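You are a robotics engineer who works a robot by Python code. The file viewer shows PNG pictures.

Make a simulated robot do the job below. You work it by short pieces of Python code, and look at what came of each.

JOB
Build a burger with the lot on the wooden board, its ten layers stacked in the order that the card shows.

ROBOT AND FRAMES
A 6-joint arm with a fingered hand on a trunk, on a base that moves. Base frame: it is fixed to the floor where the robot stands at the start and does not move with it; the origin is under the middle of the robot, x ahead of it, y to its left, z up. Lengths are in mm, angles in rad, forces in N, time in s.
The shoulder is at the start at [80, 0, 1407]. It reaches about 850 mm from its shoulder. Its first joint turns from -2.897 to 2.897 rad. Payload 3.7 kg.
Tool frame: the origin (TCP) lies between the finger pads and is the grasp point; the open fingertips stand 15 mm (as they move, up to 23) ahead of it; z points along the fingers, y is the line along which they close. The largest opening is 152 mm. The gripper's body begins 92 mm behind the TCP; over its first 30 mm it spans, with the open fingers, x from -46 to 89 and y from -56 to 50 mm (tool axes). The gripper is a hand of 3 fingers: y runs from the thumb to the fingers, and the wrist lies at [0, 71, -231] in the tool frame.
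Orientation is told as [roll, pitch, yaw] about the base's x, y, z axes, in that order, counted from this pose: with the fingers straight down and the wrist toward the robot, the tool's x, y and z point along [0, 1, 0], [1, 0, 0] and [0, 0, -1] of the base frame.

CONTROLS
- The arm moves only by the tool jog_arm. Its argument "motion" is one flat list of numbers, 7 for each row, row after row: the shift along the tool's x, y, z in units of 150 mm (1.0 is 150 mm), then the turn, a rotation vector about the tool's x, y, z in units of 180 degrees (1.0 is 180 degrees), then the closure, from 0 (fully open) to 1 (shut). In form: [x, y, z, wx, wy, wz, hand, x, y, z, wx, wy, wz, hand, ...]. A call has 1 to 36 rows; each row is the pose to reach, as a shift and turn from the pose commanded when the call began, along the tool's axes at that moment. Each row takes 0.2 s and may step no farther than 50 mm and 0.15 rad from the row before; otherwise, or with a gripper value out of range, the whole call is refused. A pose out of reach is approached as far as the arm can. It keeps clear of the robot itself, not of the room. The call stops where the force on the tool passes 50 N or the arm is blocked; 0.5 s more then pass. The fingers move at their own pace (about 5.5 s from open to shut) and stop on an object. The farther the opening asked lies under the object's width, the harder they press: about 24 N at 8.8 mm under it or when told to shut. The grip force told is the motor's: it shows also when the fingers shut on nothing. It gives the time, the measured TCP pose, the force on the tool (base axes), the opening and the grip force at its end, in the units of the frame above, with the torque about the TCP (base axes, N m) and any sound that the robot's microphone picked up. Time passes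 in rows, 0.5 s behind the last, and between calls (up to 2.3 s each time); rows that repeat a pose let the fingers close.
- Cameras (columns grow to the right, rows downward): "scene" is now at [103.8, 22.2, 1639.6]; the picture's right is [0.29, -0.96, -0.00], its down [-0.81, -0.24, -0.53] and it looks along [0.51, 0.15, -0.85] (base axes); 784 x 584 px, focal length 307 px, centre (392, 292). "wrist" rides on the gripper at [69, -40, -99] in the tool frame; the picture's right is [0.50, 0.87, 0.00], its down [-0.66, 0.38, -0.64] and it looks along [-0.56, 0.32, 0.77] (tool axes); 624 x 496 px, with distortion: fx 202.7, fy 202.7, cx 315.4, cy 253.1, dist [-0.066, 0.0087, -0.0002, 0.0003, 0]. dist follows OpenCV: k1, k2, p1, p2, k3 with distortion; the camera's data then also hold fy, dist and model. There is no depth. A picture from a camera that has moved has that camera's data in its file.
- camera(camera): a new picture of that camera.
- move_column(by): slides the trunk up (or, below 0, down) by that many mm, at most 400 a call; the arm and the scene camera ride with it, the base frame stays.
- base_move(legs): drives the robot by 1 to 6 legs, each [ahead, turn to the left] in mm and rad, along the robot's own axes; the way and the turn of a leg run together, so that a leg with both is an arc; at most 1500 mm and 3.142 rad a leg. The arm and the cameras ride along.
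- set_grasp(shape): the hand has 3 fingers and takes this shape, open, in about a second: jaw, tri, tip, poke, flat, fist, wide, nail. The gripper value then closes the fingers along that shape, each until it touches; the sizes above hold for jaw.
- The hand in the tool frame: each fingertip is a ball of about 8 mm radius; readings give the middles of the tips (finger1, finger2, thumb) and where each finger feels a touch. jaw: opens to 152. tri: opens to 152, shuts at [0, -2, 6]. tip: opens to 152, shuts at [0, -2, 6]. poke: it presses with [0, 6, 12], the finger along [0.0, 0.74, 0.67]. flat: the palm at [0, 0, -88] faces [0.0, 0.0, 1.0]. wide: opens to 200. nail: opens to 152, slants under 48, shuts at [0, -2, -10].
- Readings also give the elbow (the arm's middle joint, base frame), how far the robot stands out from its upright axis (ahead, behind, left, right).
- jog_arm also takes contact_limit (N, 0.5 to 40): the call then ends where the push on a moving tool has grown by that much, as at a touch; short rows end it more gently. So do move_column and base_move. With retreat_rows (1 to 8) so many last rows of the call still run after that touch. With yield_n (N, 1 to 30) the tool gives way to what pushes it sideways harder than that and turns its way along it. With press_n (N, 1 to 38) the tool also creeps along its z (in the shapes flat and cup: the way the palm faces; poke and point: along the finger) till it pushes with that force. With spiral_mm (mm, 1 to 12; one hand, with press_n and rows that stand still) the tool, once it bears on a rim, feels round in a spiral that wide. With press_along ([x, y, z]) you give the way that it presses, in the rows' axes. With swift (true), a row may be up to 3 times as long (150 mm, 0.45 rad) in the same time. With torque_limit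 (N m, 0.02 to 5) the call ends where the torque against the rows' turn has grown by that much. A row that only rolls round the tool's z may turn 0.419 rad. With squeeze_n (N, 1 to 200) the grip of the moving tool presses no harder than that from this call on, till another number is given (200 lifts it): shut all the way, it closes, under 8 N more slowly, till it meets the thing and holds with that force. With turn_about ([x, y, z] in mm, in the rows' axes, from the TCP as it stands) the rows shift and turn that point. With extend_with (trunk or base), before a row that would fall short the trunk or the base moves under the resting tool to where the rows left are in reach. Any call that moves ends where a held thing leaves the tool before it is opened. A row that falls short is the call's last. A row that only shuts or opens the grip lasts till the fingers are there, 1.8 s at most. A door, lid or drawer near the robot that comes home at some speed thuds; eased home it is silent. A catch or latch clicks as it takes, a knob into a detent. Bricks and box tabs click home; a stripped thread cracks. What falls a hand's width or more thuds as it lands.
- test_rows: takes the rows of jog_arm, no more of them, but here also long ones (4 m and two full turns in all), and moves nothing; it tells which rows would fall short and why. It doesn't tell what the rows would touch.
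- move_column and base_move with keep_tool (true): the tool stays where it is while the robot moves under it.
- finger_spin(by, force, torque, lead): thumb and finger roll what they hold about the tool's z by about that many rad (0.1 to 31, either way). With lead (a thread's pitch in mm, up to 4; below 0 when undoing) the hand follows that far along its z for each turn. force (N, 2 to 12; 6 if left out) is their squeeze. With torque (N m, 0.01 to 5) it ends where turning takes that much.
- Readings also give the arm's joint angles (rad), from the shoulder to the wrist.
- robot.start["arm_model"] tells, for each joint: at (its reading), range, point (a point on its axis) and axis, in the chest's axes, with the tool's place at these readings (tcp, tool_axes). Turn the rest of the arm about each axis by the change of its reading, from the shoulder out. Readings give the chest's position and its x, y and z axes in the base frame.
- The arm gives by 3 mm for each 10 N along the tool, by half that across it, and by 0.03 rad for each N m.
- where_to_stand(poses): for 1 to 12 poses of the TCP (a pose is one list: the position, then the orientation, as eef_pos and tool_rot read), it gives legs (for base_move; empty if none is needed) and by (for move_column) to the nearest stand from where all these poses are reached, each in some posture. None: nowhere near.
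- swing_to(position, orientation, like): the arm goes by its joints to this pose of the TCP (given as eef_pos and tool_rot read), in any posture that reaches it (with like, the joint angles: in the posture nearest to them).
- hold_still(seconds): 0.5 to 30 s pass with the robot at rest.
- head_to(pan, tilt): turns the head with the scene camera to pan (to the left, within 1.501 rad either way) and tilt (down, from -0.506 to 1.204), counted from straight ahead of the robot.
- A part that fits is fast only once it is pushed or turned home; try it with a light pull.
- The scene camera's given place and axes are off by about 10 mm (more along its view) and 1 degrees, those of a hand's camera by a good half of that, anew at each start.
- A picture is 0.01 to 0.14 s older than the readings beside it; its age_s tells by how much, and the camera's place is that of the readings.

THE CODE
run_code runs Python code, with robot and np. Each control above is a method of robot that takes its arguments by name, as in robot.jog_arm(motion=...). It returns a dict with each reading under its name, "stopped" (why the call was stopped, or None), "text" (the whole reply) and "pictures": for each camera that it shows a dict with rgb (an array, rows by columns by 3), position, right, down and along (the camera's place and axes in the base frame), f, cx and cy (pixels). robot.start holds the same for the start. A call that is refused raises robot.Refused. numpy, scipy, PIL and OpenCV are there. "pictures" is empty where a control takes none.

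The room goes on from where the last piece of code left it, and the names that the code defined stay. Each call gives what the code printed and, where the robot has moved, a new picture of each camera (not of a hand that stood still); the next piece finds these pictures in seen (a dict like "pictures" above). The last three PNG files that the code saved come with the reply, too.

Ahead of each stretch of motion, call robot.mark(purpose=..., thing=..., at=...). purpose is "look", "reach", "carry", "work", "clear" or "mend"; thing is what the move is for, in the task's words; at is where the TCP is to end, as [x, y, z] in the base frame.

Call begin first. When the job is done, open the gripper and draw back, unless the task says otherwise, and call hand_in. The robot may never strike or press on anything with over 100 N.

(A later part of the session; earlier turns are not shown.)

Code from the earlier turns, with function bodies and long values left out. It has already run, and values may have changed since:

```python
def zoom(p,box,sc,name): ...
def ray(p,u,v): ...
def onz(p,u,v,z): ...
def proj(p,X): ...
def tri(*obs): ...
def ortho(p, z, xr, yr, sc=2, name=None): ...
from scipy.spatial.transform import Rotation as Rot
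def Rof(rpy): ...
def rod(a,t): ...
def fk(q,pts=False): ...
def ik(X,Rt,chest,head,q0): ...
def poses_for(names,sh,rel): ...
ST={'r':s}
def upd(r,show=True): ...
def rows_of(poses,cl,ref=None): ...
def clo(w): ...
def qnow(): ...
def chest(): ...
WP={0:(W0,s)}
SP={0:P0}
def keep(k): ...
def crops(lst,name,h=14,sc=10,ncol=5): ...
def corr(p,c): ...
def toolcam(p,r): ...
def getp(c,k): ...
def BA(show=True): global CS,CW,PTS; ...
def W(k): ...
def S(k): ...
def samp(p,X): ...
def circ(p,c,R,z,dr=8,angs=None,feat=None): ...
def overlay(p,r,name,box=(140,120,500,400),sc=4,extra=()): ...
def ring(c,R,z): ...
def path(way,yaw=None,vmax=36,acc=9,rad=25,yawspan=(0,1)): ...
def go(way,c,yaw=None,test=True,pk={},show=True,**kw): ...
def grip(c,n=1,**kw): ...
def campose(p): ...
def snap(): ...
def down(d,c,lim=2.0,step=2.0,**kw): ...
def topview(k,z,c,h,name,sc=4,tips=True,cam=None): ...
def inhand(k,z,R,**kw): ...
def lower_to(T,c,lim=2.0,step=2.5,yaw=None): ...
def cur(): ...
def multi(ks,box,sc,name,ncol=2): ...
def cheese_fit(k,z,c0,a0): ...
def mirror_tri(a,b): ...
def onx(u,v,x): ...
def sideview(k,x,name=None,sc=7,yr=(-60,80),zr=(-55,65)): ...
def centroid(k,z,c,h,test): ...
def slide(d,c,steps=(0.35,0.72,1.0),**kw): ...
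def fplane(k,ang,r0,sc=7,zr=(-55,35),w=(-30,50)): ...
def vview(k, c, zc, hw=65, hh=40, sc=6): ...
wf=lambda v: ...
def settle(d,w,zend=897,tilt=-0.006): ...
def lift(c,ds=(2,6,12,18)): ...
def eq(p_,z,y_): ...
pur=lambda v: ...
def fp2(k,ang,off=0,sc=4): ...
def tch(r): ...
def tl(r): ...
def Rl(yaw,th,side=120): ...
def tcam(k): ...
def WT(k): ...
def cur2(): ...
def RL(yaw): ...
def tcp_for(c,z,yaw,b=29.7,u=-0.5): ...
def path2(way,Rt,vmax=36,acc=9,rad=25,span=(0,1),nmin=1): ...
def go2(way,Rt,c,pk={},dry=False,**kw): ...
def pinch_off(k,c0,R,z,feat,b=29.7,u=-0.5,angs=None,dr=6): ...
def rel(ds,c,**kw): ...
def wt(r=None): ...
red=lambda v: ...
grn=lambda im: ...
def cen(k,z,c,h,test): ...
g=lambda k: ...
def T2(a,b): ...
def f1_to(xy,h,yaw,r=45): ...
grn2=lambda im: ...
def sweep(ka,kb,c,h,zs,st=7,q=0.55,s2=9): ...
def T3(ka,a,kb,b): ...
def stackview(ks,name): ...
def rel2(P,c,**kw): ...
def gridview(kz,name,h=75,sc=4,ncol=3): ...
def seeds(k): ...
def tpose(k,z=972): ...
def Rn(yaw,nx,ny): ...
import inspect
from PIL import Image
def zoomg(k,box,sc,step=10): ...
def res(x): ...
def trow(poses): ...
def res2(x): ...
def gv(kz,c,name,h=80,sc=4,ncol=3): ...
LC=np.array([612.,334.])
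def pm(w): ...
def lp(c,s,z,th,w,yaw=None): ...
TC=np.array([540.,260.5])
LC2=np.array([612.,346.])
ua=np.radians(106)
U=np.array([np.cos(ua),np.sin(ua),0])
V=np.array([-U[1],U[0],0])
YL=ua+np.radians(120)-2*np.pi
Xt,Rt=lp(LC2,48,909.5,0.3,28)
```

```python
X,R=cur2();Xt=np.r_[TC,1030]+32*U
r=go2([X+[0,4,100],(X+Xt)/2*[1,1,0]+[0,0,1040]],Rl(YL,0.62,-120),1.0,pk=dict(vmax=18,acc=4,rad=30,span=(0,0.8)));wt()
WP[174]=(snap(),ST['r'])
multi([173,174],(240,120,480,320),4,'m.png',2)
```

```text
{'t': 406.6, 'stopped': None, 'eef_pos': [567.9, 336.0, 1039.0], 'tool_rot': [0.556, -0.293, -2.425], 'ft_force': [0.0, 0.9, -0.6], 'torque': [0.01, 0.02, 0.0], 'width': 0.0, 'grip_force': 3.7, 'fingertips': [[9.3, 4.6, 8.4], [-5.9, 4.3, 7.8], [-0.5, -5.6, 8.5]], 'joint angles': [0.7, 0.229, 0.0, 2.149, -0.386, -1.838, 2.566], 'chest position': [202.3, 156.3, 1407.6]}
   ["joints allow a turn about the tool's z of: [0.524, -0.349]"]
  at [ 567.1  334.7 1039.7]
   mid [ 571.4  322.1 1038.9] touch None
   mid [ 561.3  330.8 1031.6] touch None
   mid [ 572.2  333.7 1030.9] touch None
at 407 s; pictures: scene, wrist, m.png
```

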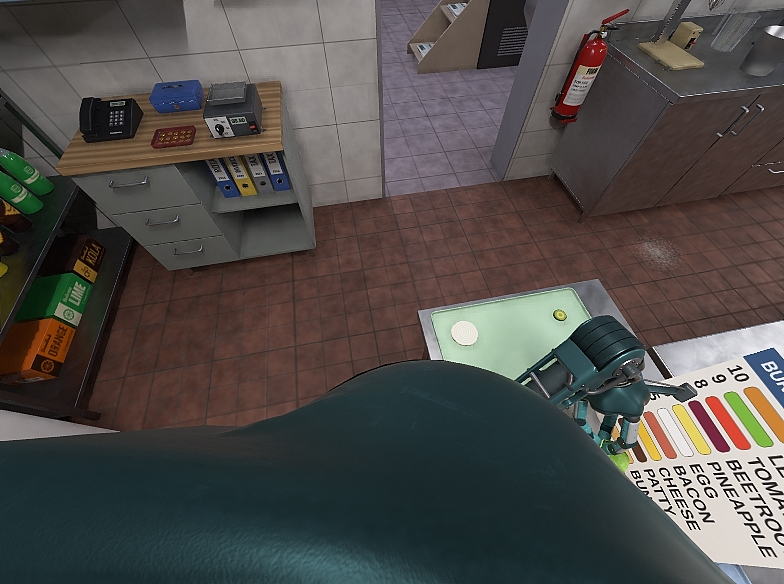

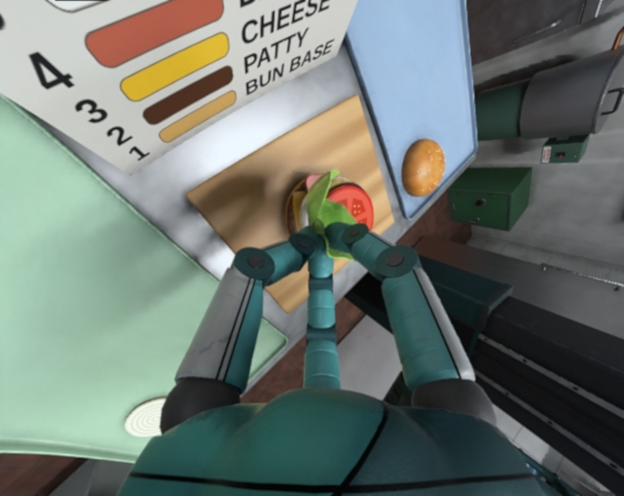

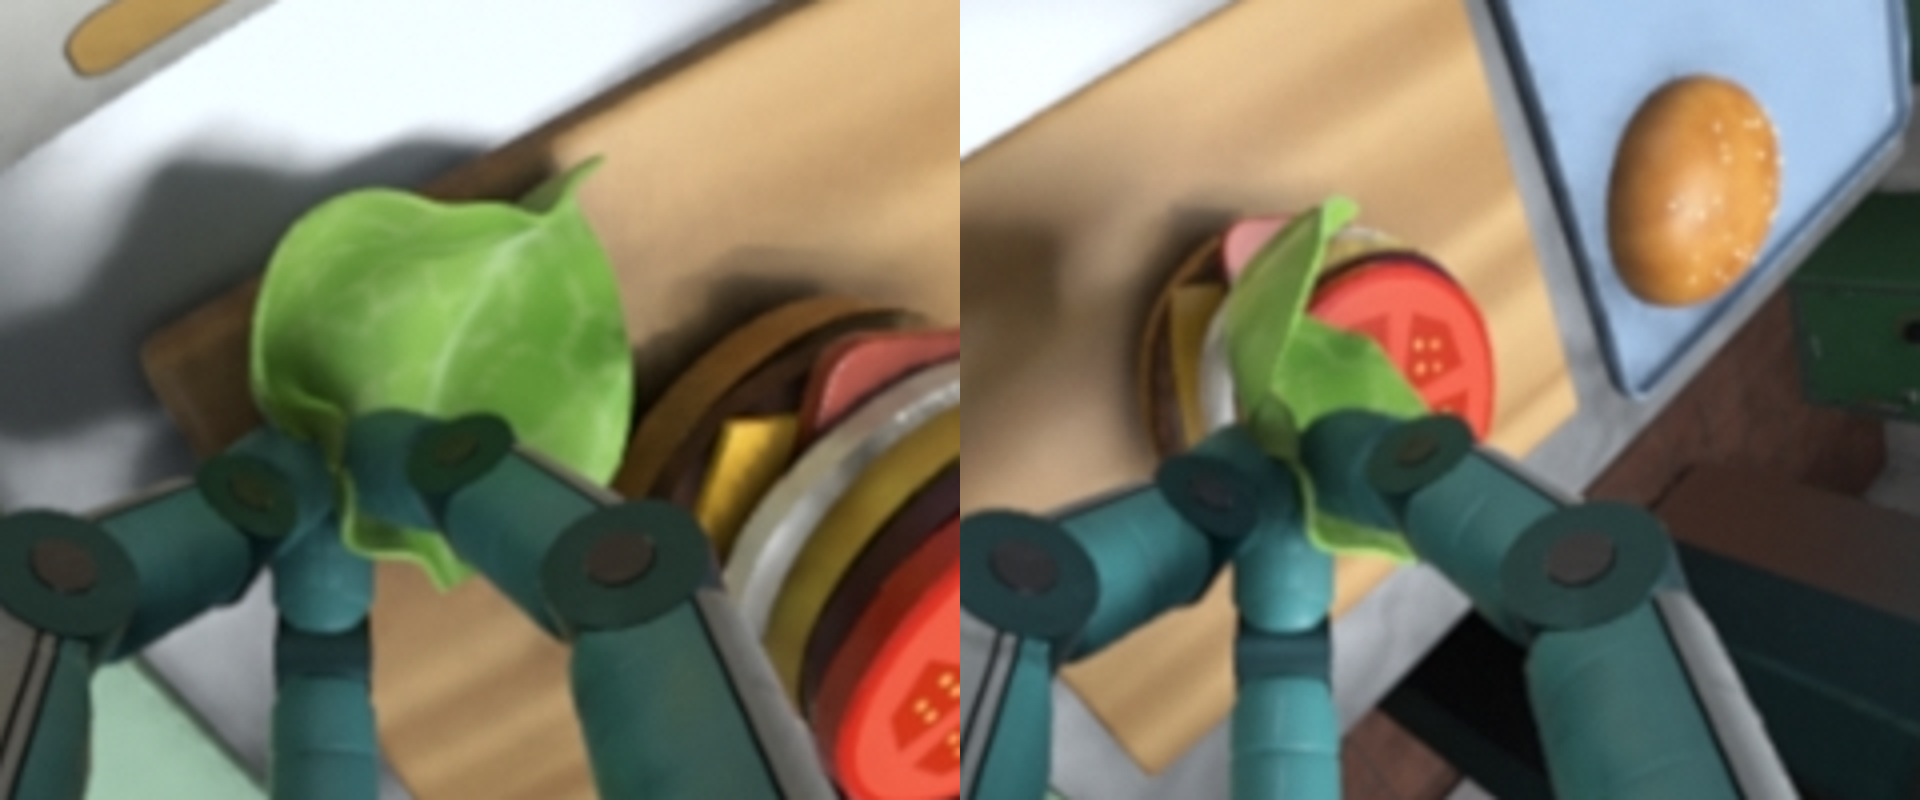

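```python
keep(174)
X,R=cur2();PN=X+R@[1.5,1,8]
def onsph(k,px,rad,c):
    o,d=ray(WT(k),*px);d=d/np.linalg.norm(d);b=d@(c-o);t=b+np.sqrt(max(0,b*b-((c-o)@(c-o)-rad**2)));return o+t*d
for px,rad in (((334,170),80),((334,170),70),((322,190),84),((340,205),75),((355,222),68),((307,205),35)):
    Q=onsph(174,px,rad,PN)-PN;print(px,rad,'u,v,z',round(Q@U,1),round(Q@V,1),round(Q[2],1))
a=zoomg(174,(280,160,390,270),8)
b=np.array(Image.fromarray(SP[174]['rgb']).crop((580,420,652,492)).resize((880,880),Image.BICUBIC))
Image.fromarray(np.hstack([a,b])).save('m.png')
print(proj(SP[174],np.array([PN,PN+[0,0,-40],PN+[0,0,-80],PN+80*R[:,2]])))
# distances in the lying state
X0,R0=campose(WP[172][0]);P0=X0+R0@[1.5,1,8]
for px,z in (((420,172),918),((414,183),905),((416,235),921)): Q=onz(WT(172),*px,z)-P0;print(px,round(Q@U,1),round(Q@V,1),round(Q[2],1),np.linalg.norm(Q).round(1))
```

```text
(334, 170) 80 u,v,z -63.0 -15.6 -46.7
(334, 170) 70 u,v,z -56.7 -19.4 -36.1
(322, 190) 84 u,v,z -51.7 -0.9 -66.2
(340, 205) 75 u,v,z -52.8 17.3 -50.4
(355, 222) 68 u,v,z -49.2 33.1 -33.4
(307, 205) 35 u,v,z -15.7 -15.9 -27.0
[[600.30044673 450.88786189]
 [587.98432318 452.86581428]
 [577.04331755 454.62292465]
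 [594.76792528 481.49083118]]
(420, 172) -75.3 -8.2 9.7 76.4
(414, 183) -77.2 4.5 -3.3 77.4
(416, 235) -58.7 32.4 12.7 68.3
at 407 s; pictures: m.png
```

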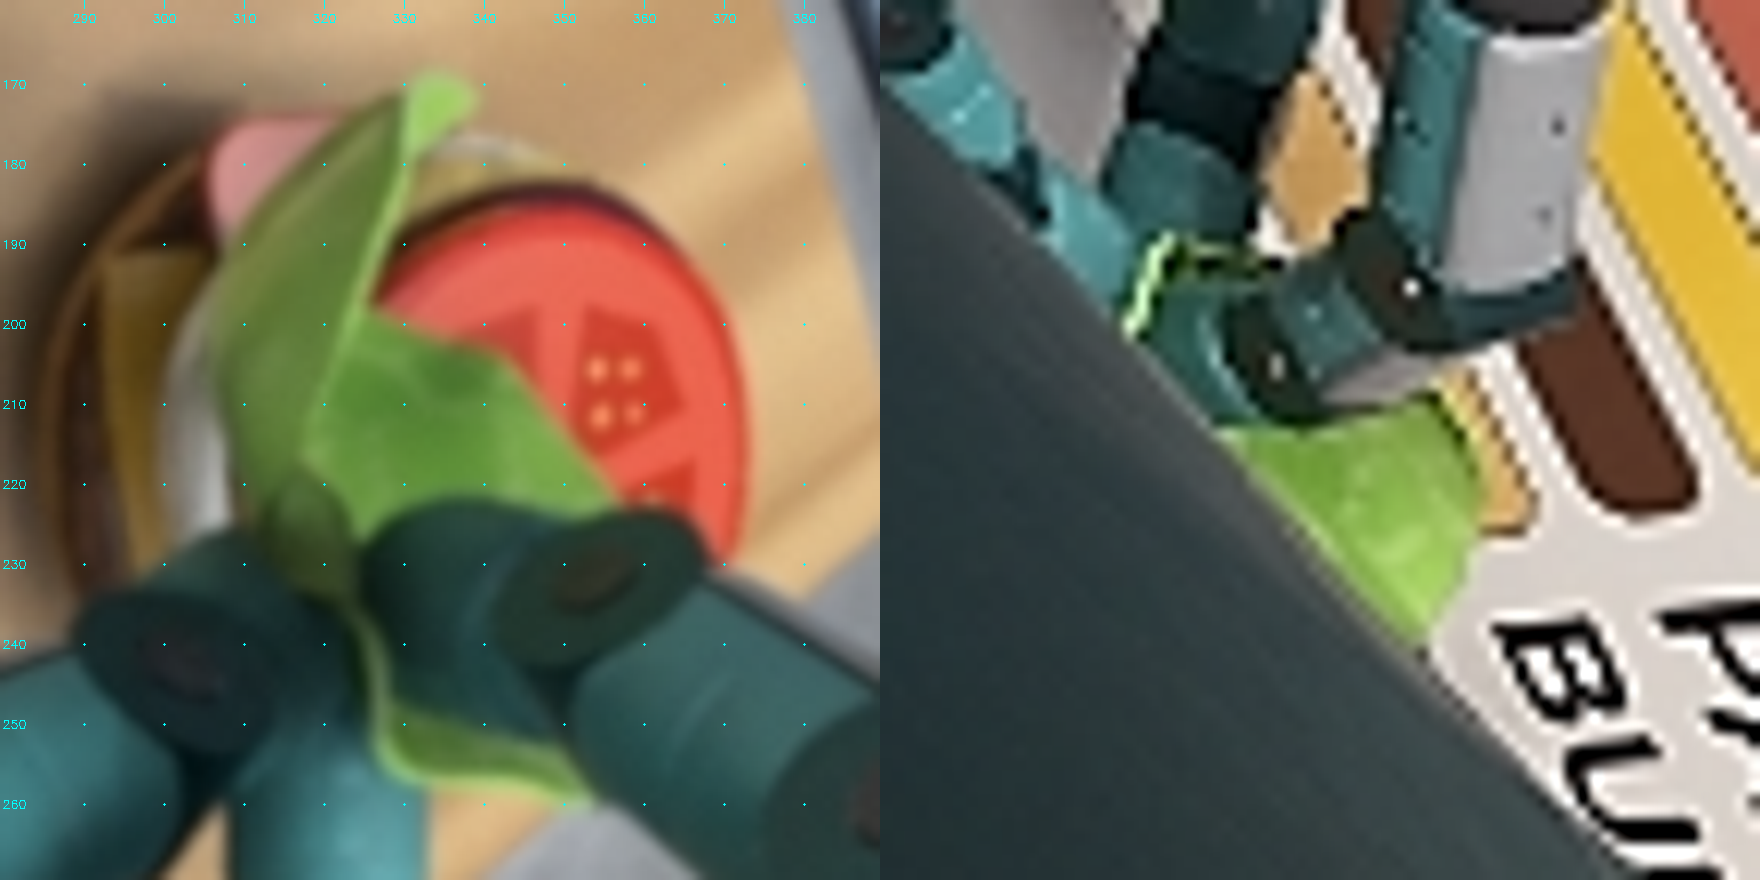

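```python
pt=np.array([1.5,1,8.])
def pp(s,z,th,v=-2):
    Rr=Rl(YL,th,-120);return (np.r_[TC,z]+s*U+v*V-Rr@pt,Rr)
X,R=cur2();Xa,Ra=pp(8,1048,0.7);Xb,Rb_=pp(10,1032,0.7)
r=go2([X+[0,0,12],Xa,Xb],Ra,1.0,pk=dict(vmax=14,acc=4,rad=10,span=(0,0.5)));wt()
WP[175]=(snap(),ST['r'])
multi([174,175],(240,120,480,320),4,'m.png',2)
```

```text
Traceback (most recent call last):
  File "code208", line 5, in <module>
    r=go2([X+[0,0,12],Xa,Xb],Ra,1.0,pk=dict(vmax=14,acc=4,rad=10,span=(0,0.5)));wt()
  File "code105", line 31, in go2
    if not tt.startswith('every'): raise RuntimeError(tt)
                                   ^^^^^^^^^^^^^^^^^^^^^^
RuntimeError: would fall short: row 6, 7, 8, 9, 10, 11, 12, 13, 14, 15, 16, 17, 18, 19, 20 (row 6: joint 6 at its end (1 is at the shoulder); short by 2.0 mm and 0.052 rad; another posture of the arm reaches the last pose; with extend_with the robot looks for a place from which the rows are in reach)
fingertips at the last pose, as now bent (base frame): [[601.0, 273.0, 1035.0], [608.0, 285.0, 1028.0], [614.0, 277.0, 1034.0]]
at 407 s; pictures: scene, wrist
```

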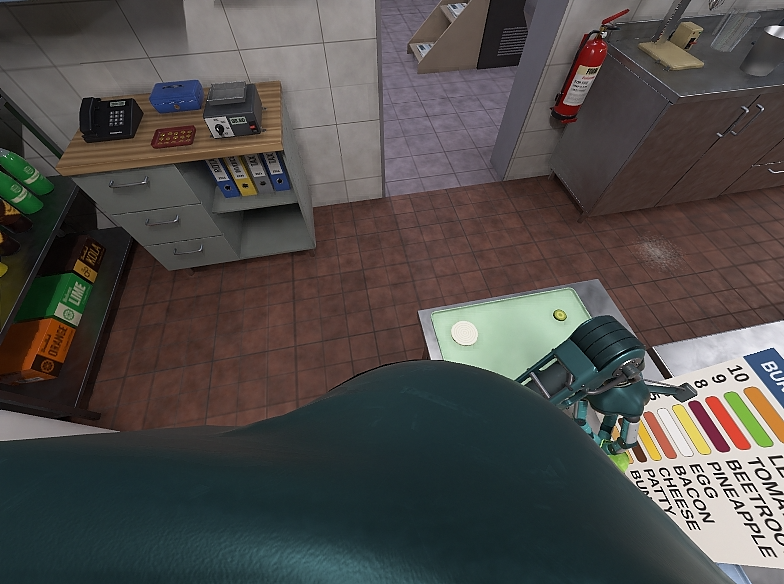

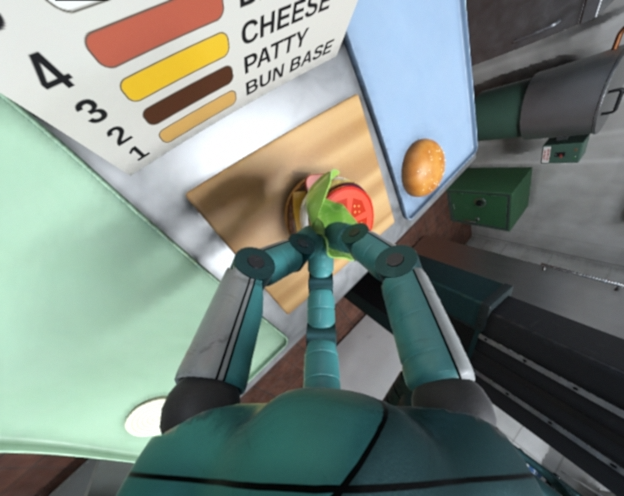

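```python
YL0,U0,V0=YL,U.copy(),V.copy()
def setyaw(y):
    global YL,U,V
    YL=y;a=y-np.radians(120);U=np.array([np.cos(a),np.sin(a),0]);V=np.array([-U[1],U[0],0])
X,R=cur2()
for y in (YL0,-2.45,-2.55,-2.65):
  for th in (0.62,0.7):
    setyaw(y);Xa,Ra=pp(8,1048,th);Xb,Rb_=pp(10,1032,th)
    P=path2([X+[0,0,12],Xa,Xb],Ra,vmax=14,acc=4,rad=10,span=(0,0.5))+[pp(22,1012,th),pp(29,990,0.6)]
    print(round(y,2),th,len(P),trow(P)[:120].replace('\n',' '))
print(Xa,X,TC)
```

```text
-2.34 0.62 22 would fall short: row 7, 8, 9, 10, 11, 12, 13, 14, 15, 16, 17, 18, 19, 20, 21, 22 (row 7: joint 6 at its end (1 is at th
-2.34 0.7 22 would fall short: row 6, 7, 8, 9, 10, 11, 12, 13, 14, 15, 16, 17, 18, 19, 20, 21, 22 (row 6: joint 6 at its end (1 is at
-2.45 0.62 23 would fall short: row 6, 7, 8, 9, 10, 11, 12, 13, 14, 15, 16, 17, 18, 19, 20, 21, 22, 23 (row 6: joint 6 at its end (1 i
-2.45 0.7 23 would fall short: row 6, 7, 8, 9, 10, 11, 12, 13, 14, 15, 16, 17, 18, 19, 20, 21, 22, 23 (row 6: joint 6 at its end (1 i
-2.55 0.62 25 would fall short: row 7, 8, 9, 10, 11, 12, 13, 14, 15, 16, 17, 18, 19, 20, 21, 22, 23, 24, 25 (row 7: joint 6 at its end
-2.55 0.7 25 would fall short: row 6, 7, 8, 9, 10, 11, 12, 13, 14, 15, 16, 17, 18, 19, 20, 21, 22, 23, 24, 25 (row 6: joint 6 at its 
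-2.65 0.62 26 would fall short: row 6, 7, 8, 9, 10, 11, 12, 13, 14, 15, 16, 17, 18, 19, 20, 21, 22, 23, 24, 25, 26 (row 6: joint 6 at 
-2.65 0.7 26 would fall short: row 6, 7, 8, 9, 10, 11, 12, 13, 14, 15, 16, 17, 18, 19, 20, 21, 22, 23, 24, 25, 26 (row 6: joint 6 at 
[ 545.19022379  270.71055434 1055.31040973] [ 567.08591017  334.70649349 1039.72165305] [540.  260.5]
at 407 s; pictures: scene, wrist
```

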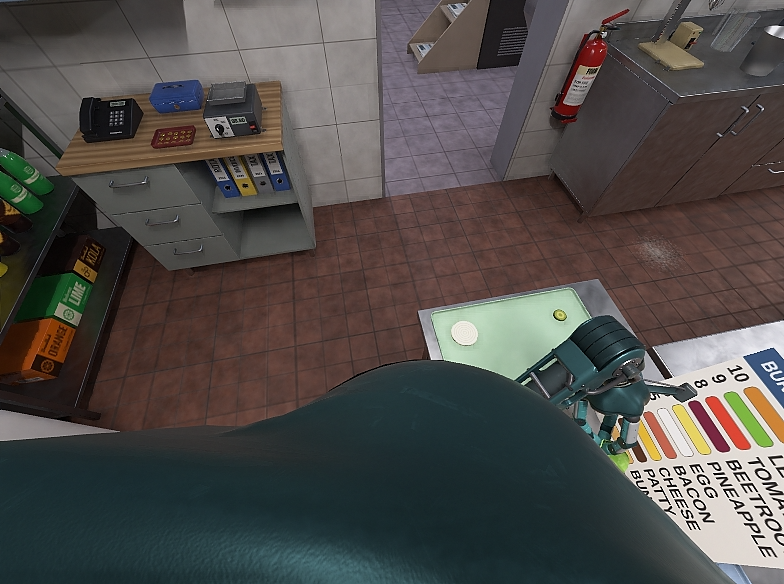

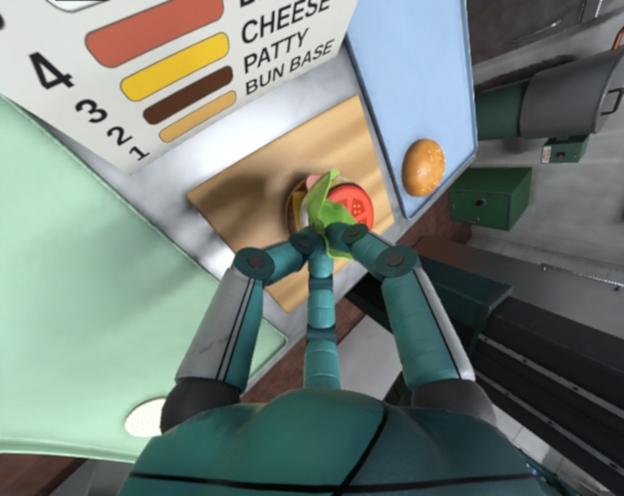

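```python
for y in (-2.25,-2.18,-2.1,-2.0,-1.9):
  for th in (0.62,0.7,0.8):
    setyaw(y);Xa,Ra=pp(8,1046,th);Xb,Rb_=pp(10,1032,th)
    P=path2([X+[0,0,10],Xa,Xb],Ra,vmax=14,acc=4,rad=10,span=(0,0.7))+[pp(22,1012,th),pp(29,990,0.6)]
    print(round(y,2),th,len(P),trow(P)[:150].replace('\n',' '))
print([j['range'] for j in robot.start['arm_model']['joints']] if 'joints' in robot.start['arm_model'] else robot.start['arm_model'])
```

```text
-2.25 0.62 16 would fall short: row 7, 8, 9, 10, 11, 12, 13, 14, 15, 16 (row 7: joint 6 at its end (1 is at the shoulder); short by 8.0 mm and 0.175 rad; another po
-2.25 0.7 16 would fall short: row 6, 7, 8, 9, 10, 11, 12, 13, 14, 15, 16 (row 6: joint 6 at its end (1 is at the shoulder); short by 3.0 mm and 0.052 rad; another
-2.25 0.8 17 would fall short: row 7, 8, 9, 10, 11, 12, 13, 14, 15, 16, 17 (row 7: joint 6 at its end (1 is at the shoulder); short by 6.0 mm and 0.14 rad; another
-2.18 0.62 16 would fall short: row 7, 8, 9, 10, 11, 12, 13, 14, 15, 16 (row 7: joint 6 at its end (1 is at the shoulder); short by 6.0 mm and 0.122 rad; another po
-2.18 0.7 16 would fall short: row 7, 8, 9, 10, 11, 12, 13, 14, 15, 16 (row 7: joint 6 at its end (1 is at the shoulder); short by 6.0 mm and 0.14 rad; another pos
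-2.18 0.8 16 would fall short: row 7, 8, 9, 10, 11, 12, 13, 14, 15, 16 (row 7: joint 6 at its end (1 is at the shoulder); short by 8.0 mm and 0.157 rad; another po
-2.1 0.62 15 would fall short: row 7, 8, 9, 10, 11, 12, 13, 14, 15 (row 7: joint 6 at its end (1 is at the shoulder); short by 7.0 mm and 0.14 rad; another posture
-2.1 0.7 15 would fall short: row 7, 8, 9, 10, 11, 12, 13, 14, 15 (row 7: joint 6 at its end (1 is at the shoulder); short by 8.0 mm and 0.157 rad; another postur
-2.1 0.8 15 would fall short: row 7, 8, 9, 10, 11, 12, 13, 14, 15 (row 7: joint 6 at its end (1 is at the shoulder); short by 9.0 mm and 0.175 rad; another postur
-2.0 0.62 14 would fall short: row 7, 8, 9, 10, 11, 12, 13, 14 (row 7: joint 6 at its end (1 is at the shoulder); short by 8.0 mm and 0.14 rad; the last pose is in
-2.0 0.7 14 would fall short: row 7, 8, 9, 10, 11, 12, 13, 14 (row 7: joint 6 at its end (1 is at the shoulder); short by 9.0 mm and 0.157 rad; the last pose is i
-2.0 0.8 15 would fall short: row 7, 8, 9, 10, 11, 12, 13, 14, 15 (row 7: joint 6 at its end (1 is at the shoulder); short by 6.0 mm and 0.122 rad; the last pose 
-1.9 0.62 13 would fall short: row 7, 8, 9, 10, 11, 12, 13 (row 7: joint 6 at its end (1 is at the shoulder); short by 9.0 mm and 0.14 rad; the last pose is in rea
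-1.9 0.7 13 would fall short: row 7, 8, 9, 10, 11, 12, 13 (row 7: joint 6 at its end (1 is at the shoulder); short by 10.0 mm and 0.157 rad; the last pose is in r
-1.9 0.8 14 would fall short: row 7, 8, 9, 10, 11, 12, 13, 14 (row 7: joint 6 at its end (1 is at the shoulder); short by 7.0 mm and 0.122 rad; the last pose is i
{'at': [0.26354, 0.98943, 0.0, 0.34645, -0.18605, -2.0101, -0.28362], 'range': [[-2.86234, 2.86234], [-1.15192, 2.16421], [0.0, 0.0], [0.03491, 2.56563], [-2.86234, 2.86234], [-2.00713, 0.95993], [-3.00197, 3.00197]], 'point': [[79.9, 0.1, 98.3], [79.9, 0.1, 0.1], [162.6, -22.2, -56.2], [373.9, -79.2, -158.0], [444.7, -98.3, -211.6], [611.8, -143.4, -253.0], [566.8, -143.4, -306.7]], 'axis': [[0.0, -0.0001, -1.0], [-0.2604, -0.9655, 0.0], [0.0, 0.0, 0.0], [-0.2604, -0.9655, 0.0], [0.939, -0.2533, -0.2327], [-0.2144, -0.96, 0.18], [-0.6428, -0.0001, -0.7661]], 'slides': [False, False, False, False, False, False, False], 'tcp': [541.1, -143.4, -483.6], 'tool_axes': [[0.0, 1.0, -0.0001], [1.0, 0.0, 0.0], [0.0, -0.0001, -1.0]]}
at 407 s; pictures: scene, wrist
```

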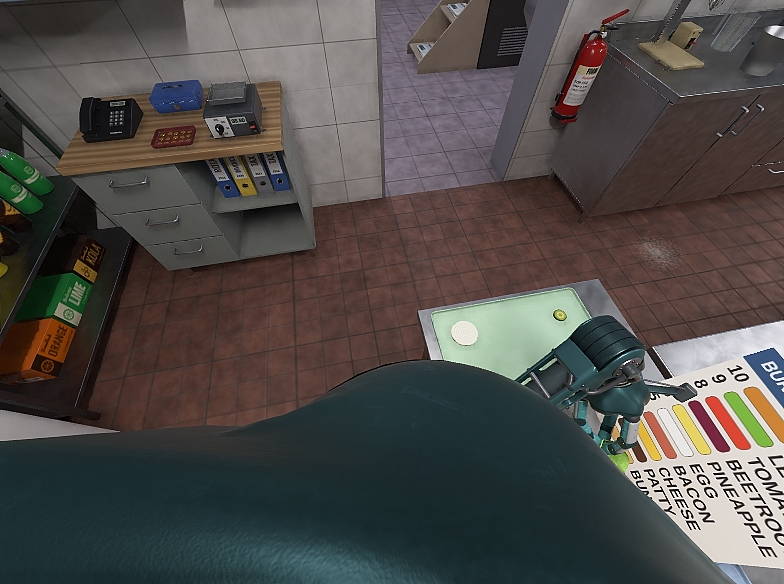

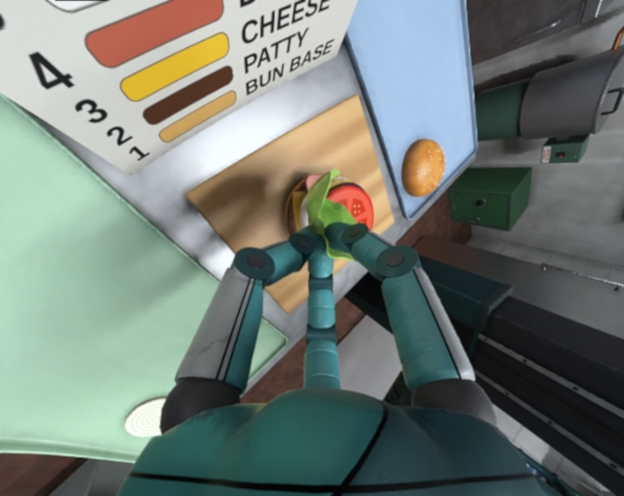

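```python
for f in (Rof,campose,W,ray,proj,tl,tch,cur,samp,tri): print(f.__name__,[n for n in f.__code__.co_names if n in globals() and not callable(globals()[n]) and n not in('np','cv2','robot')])
R0=np.array([[0,1,0],[1,0,0],[0,0,-1.]])
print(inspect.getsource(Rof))
snap();X,R=cur2();print(Rot.from_matrix(R.T@Rl(YL0,0.62,-120)).magnitude(),Rot.from_matrix(ST['pose'][1].T@Rof(ST['r']['tool_rot'])).magnitude())
for y in (YL0,):
  for th in (0.62,0.7,0.8):
    setyaw(y);Xa,Ra=pp(8,1047,th);Xb,Rb_=pp(10,1032,th)
    P=path2([X+[0,0,10],Xa,Xb],Ra,vmax=14,acc=4,rad=10,span=(0,0.5))+[pp(22,1012,th),pp(29,990,0.6)]
    print(round(y,2),th,len(P),trow(P)[:150].replace('\n',' '))
```

```text
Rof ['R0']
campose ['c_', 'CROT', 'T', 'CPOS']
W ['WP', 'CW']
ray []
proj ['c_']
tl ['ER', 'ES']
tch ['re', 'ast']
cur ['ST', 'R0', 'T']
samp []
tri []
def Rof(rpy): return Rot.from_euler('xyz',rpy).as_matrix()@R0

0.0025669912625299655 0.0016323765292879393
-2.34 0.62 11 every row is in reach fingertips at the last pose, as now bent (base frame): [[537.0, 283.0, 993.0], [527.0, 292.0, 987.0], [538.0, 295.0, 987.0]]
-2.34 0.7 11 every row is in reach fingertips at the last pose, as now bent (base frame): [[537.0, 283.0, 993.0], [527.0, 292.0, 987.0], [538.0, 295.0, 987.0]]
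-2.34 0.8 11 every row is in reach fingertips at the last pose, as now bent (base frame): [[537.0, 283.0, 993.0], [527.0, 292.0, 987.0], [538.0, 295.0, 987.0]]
at 407 s; pictures: scene, wrist
```

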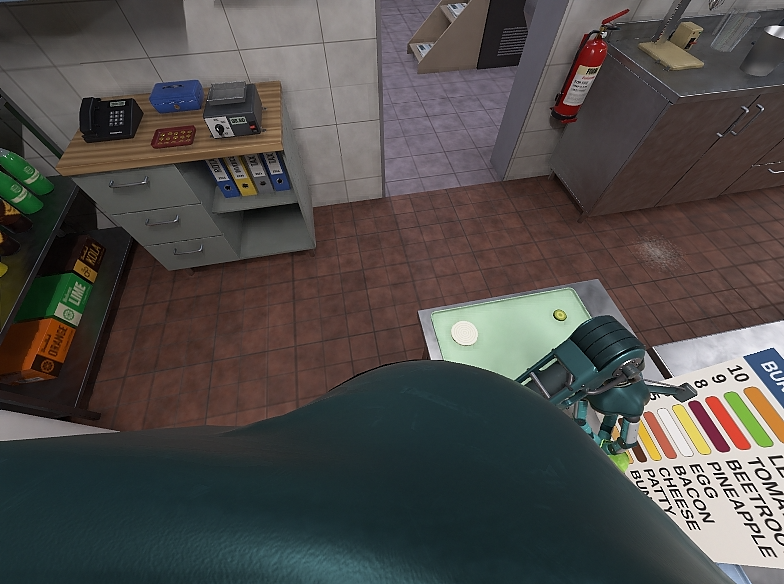

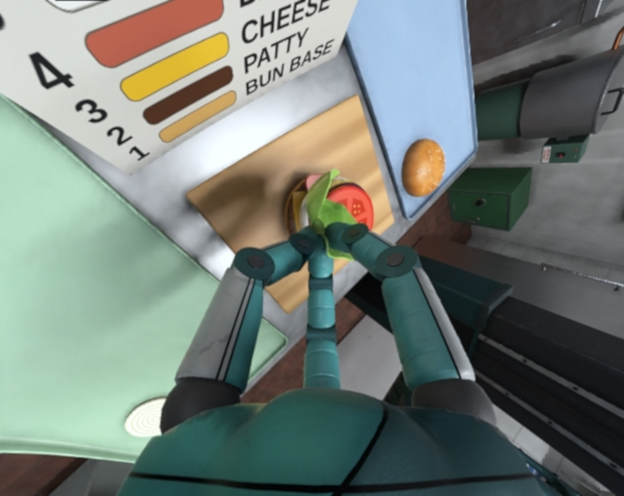

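```python
setyaw(YL0)
X,R=cur2();Xa,Ra=pp(11,1045,0.75);Xb,Rb_=pp(12,1027,0.75)
r=go2([X+[0,0,10],Xa,Xb],Ra,1.0,pk=dict(vmax=13,acc=3.5,rad=10,span=(0,0.5)));wt()
WP[175]=(snap(),ST['r'])
multi([174,175],(240,120,480,320),4,'m.png',2)
gv([(166,973),(175,973)],TC,'g.png',h=80,sc=5,ncol=2)
```

```text
{'t': 409.0, 'stopped': None, 'eef_pos': [536.2, 280.8, 1030.4], 'tool_rot': [0.678, -0.35, -2.462], 'ft_force': [0.1, 0.8, -0.1], 'torque': [0.03, 0.0, -0.01], 'width': 0.0, 'grip_force': 3.6, 'fingertips': [[9.3, 4.6, 8.4], [-5.9, 4.3, 7.8], [-0.5, -5.6, 8.5]], 'joint angles': [0.709, 0.065, 0.0, 2.267, -0.485, -1.801, 2.48], 'chest position': [202.3, 156.3, 1407.6]}
   ["joints allow a turn about the tool's z of: [0.524, -0.349]"]
  at [ 536.1  280.  1030.7]
   mid [ 540.4  267.4 1031.6] touch None
   mid [ 530.6  275.2 1023. ] touch None
   mid [ 541.5  278.  1022.2] touch None
at 409 s; pictures: scene, wrist, m.png, g.png
```

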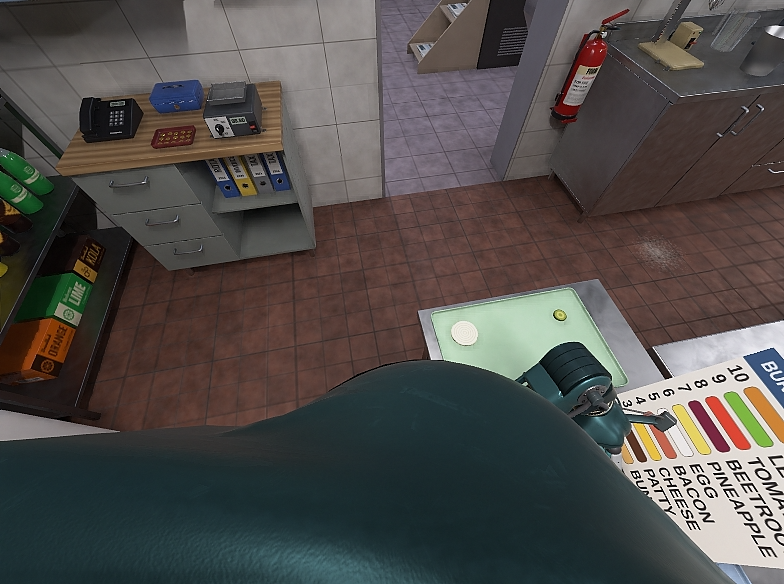

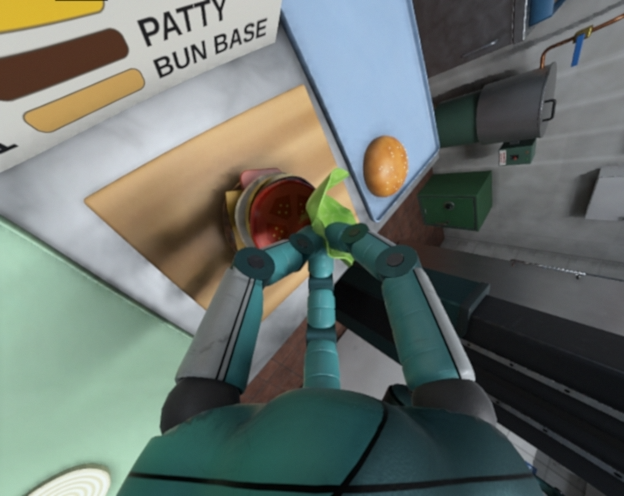

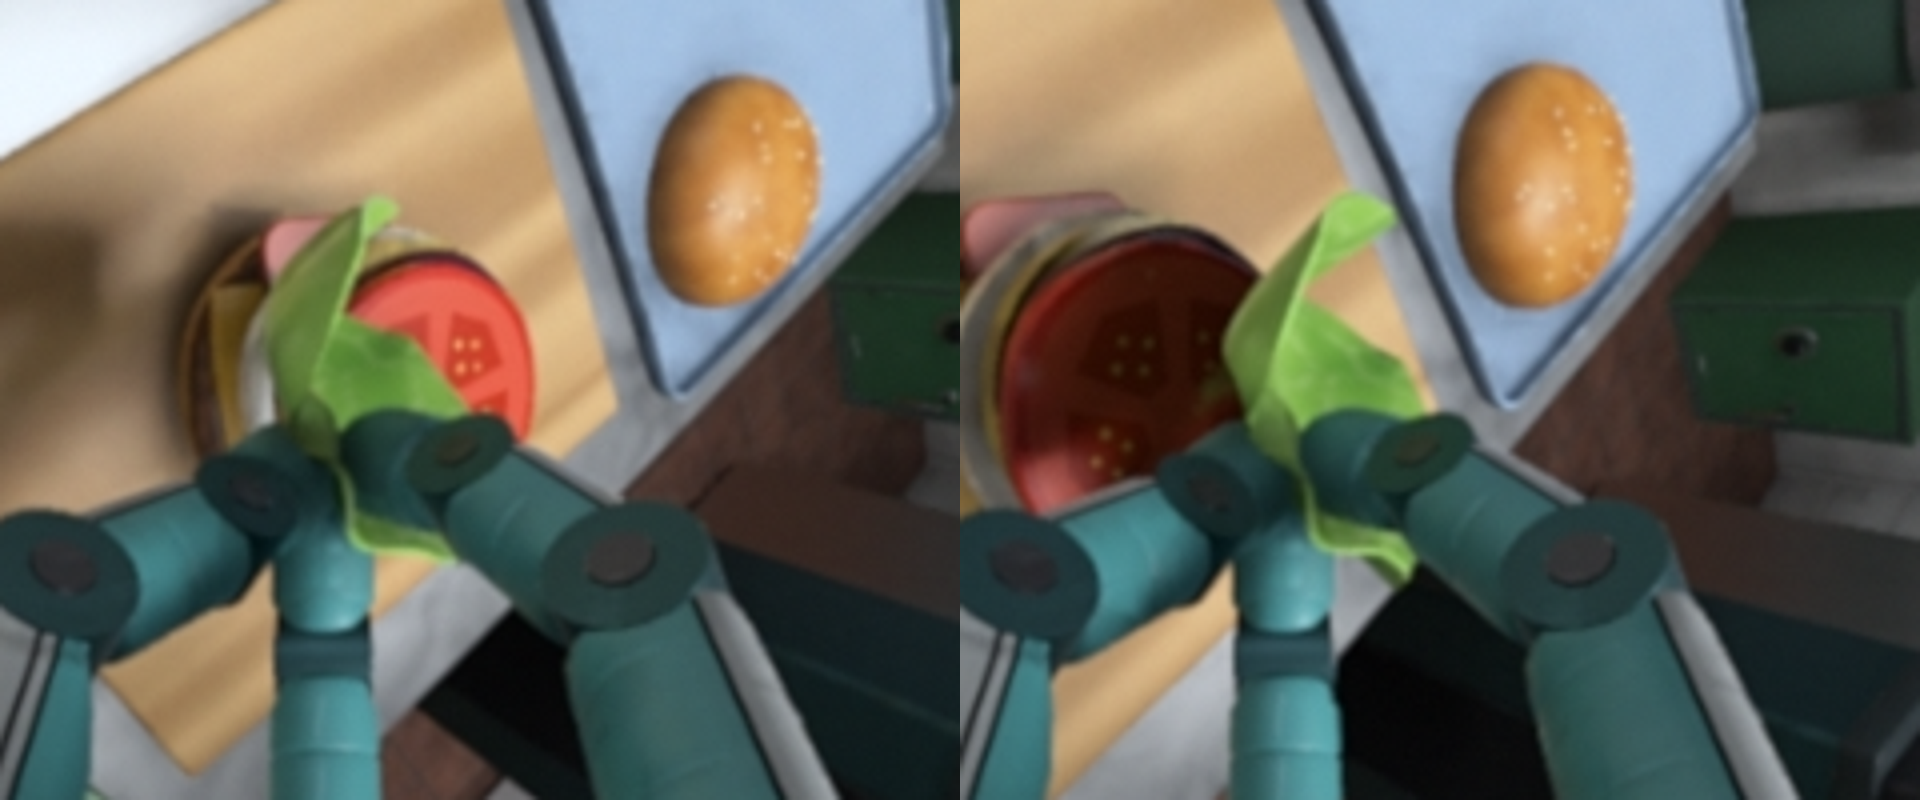

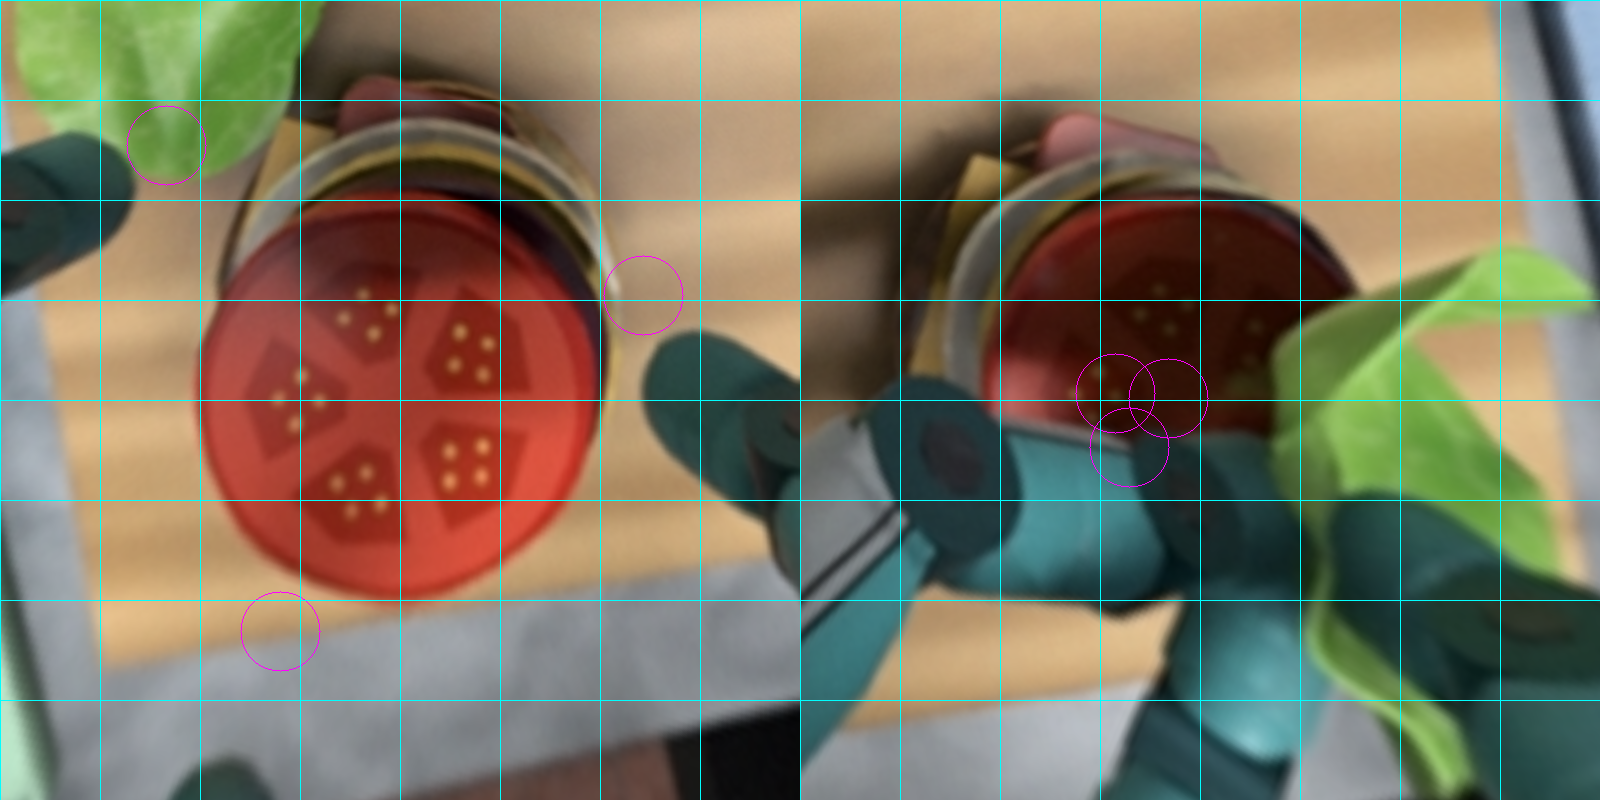

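```python
P=[pp(14.5,1024,0.73),pp(18,1019,0.69),pp(22,1012,0.64),pp(25.5,1004.5,0.58),pp(28,997.5,0.53),pp(29,993,0.5),pp(29.3,990.5,0.48)]
print(trow(P)[:60])
r=rel2(P,1.0,contact_limit=2);wt()
WP[176]=(snap(),ST['r'])
multi([175,176],(220,120,460,320),4,'m.png',2)
gv([(176,974),(176,992)],TC,'g.png',h=80,sc=5,ncol=2)
```

```text
every row is in reach
fingertips at the last pose, as now be
{'t': 411.2, 'stopped': None, 'eef_pos': [532.6, 293.2, 997.8], 'tool_rot': [0.42, -0.23, -2.391], 'ft_force': [-0.3, 0.4, -0.3], 'torque': [-0.02, 0.02, 0.02], 'width': 0.0, 'grip_force': 3.5, 'fingertips': [[9.3, 4.6, 8.4], [-5.9, 4.3, 7.8], [-0.5, -5.6, 8.5]], 'joint angles': [0.864, 0.024, 0.0, 2.292, -0.169, -1.738, 2.574], 'chest position': [202.3, 156.2, 1407.6]}
   ["joints allow a turn about the tool's z of: [0.349, -0.524]"]
  at [532.7 293.5 997.9]
   411.2 jaw w0 g3.5 z997.8 F-0.3 | r10.4 z8.4 | r7.3 z7.8 | r5.6 z8.5
   mid [536.9 281.1 995.2] touch None
   mid [526.6 290.7 989.6] touch None
   mid [537.4 293.8 988.9] touch None
at 411 s; pictures: scene, wrist, m.png, g.png
```

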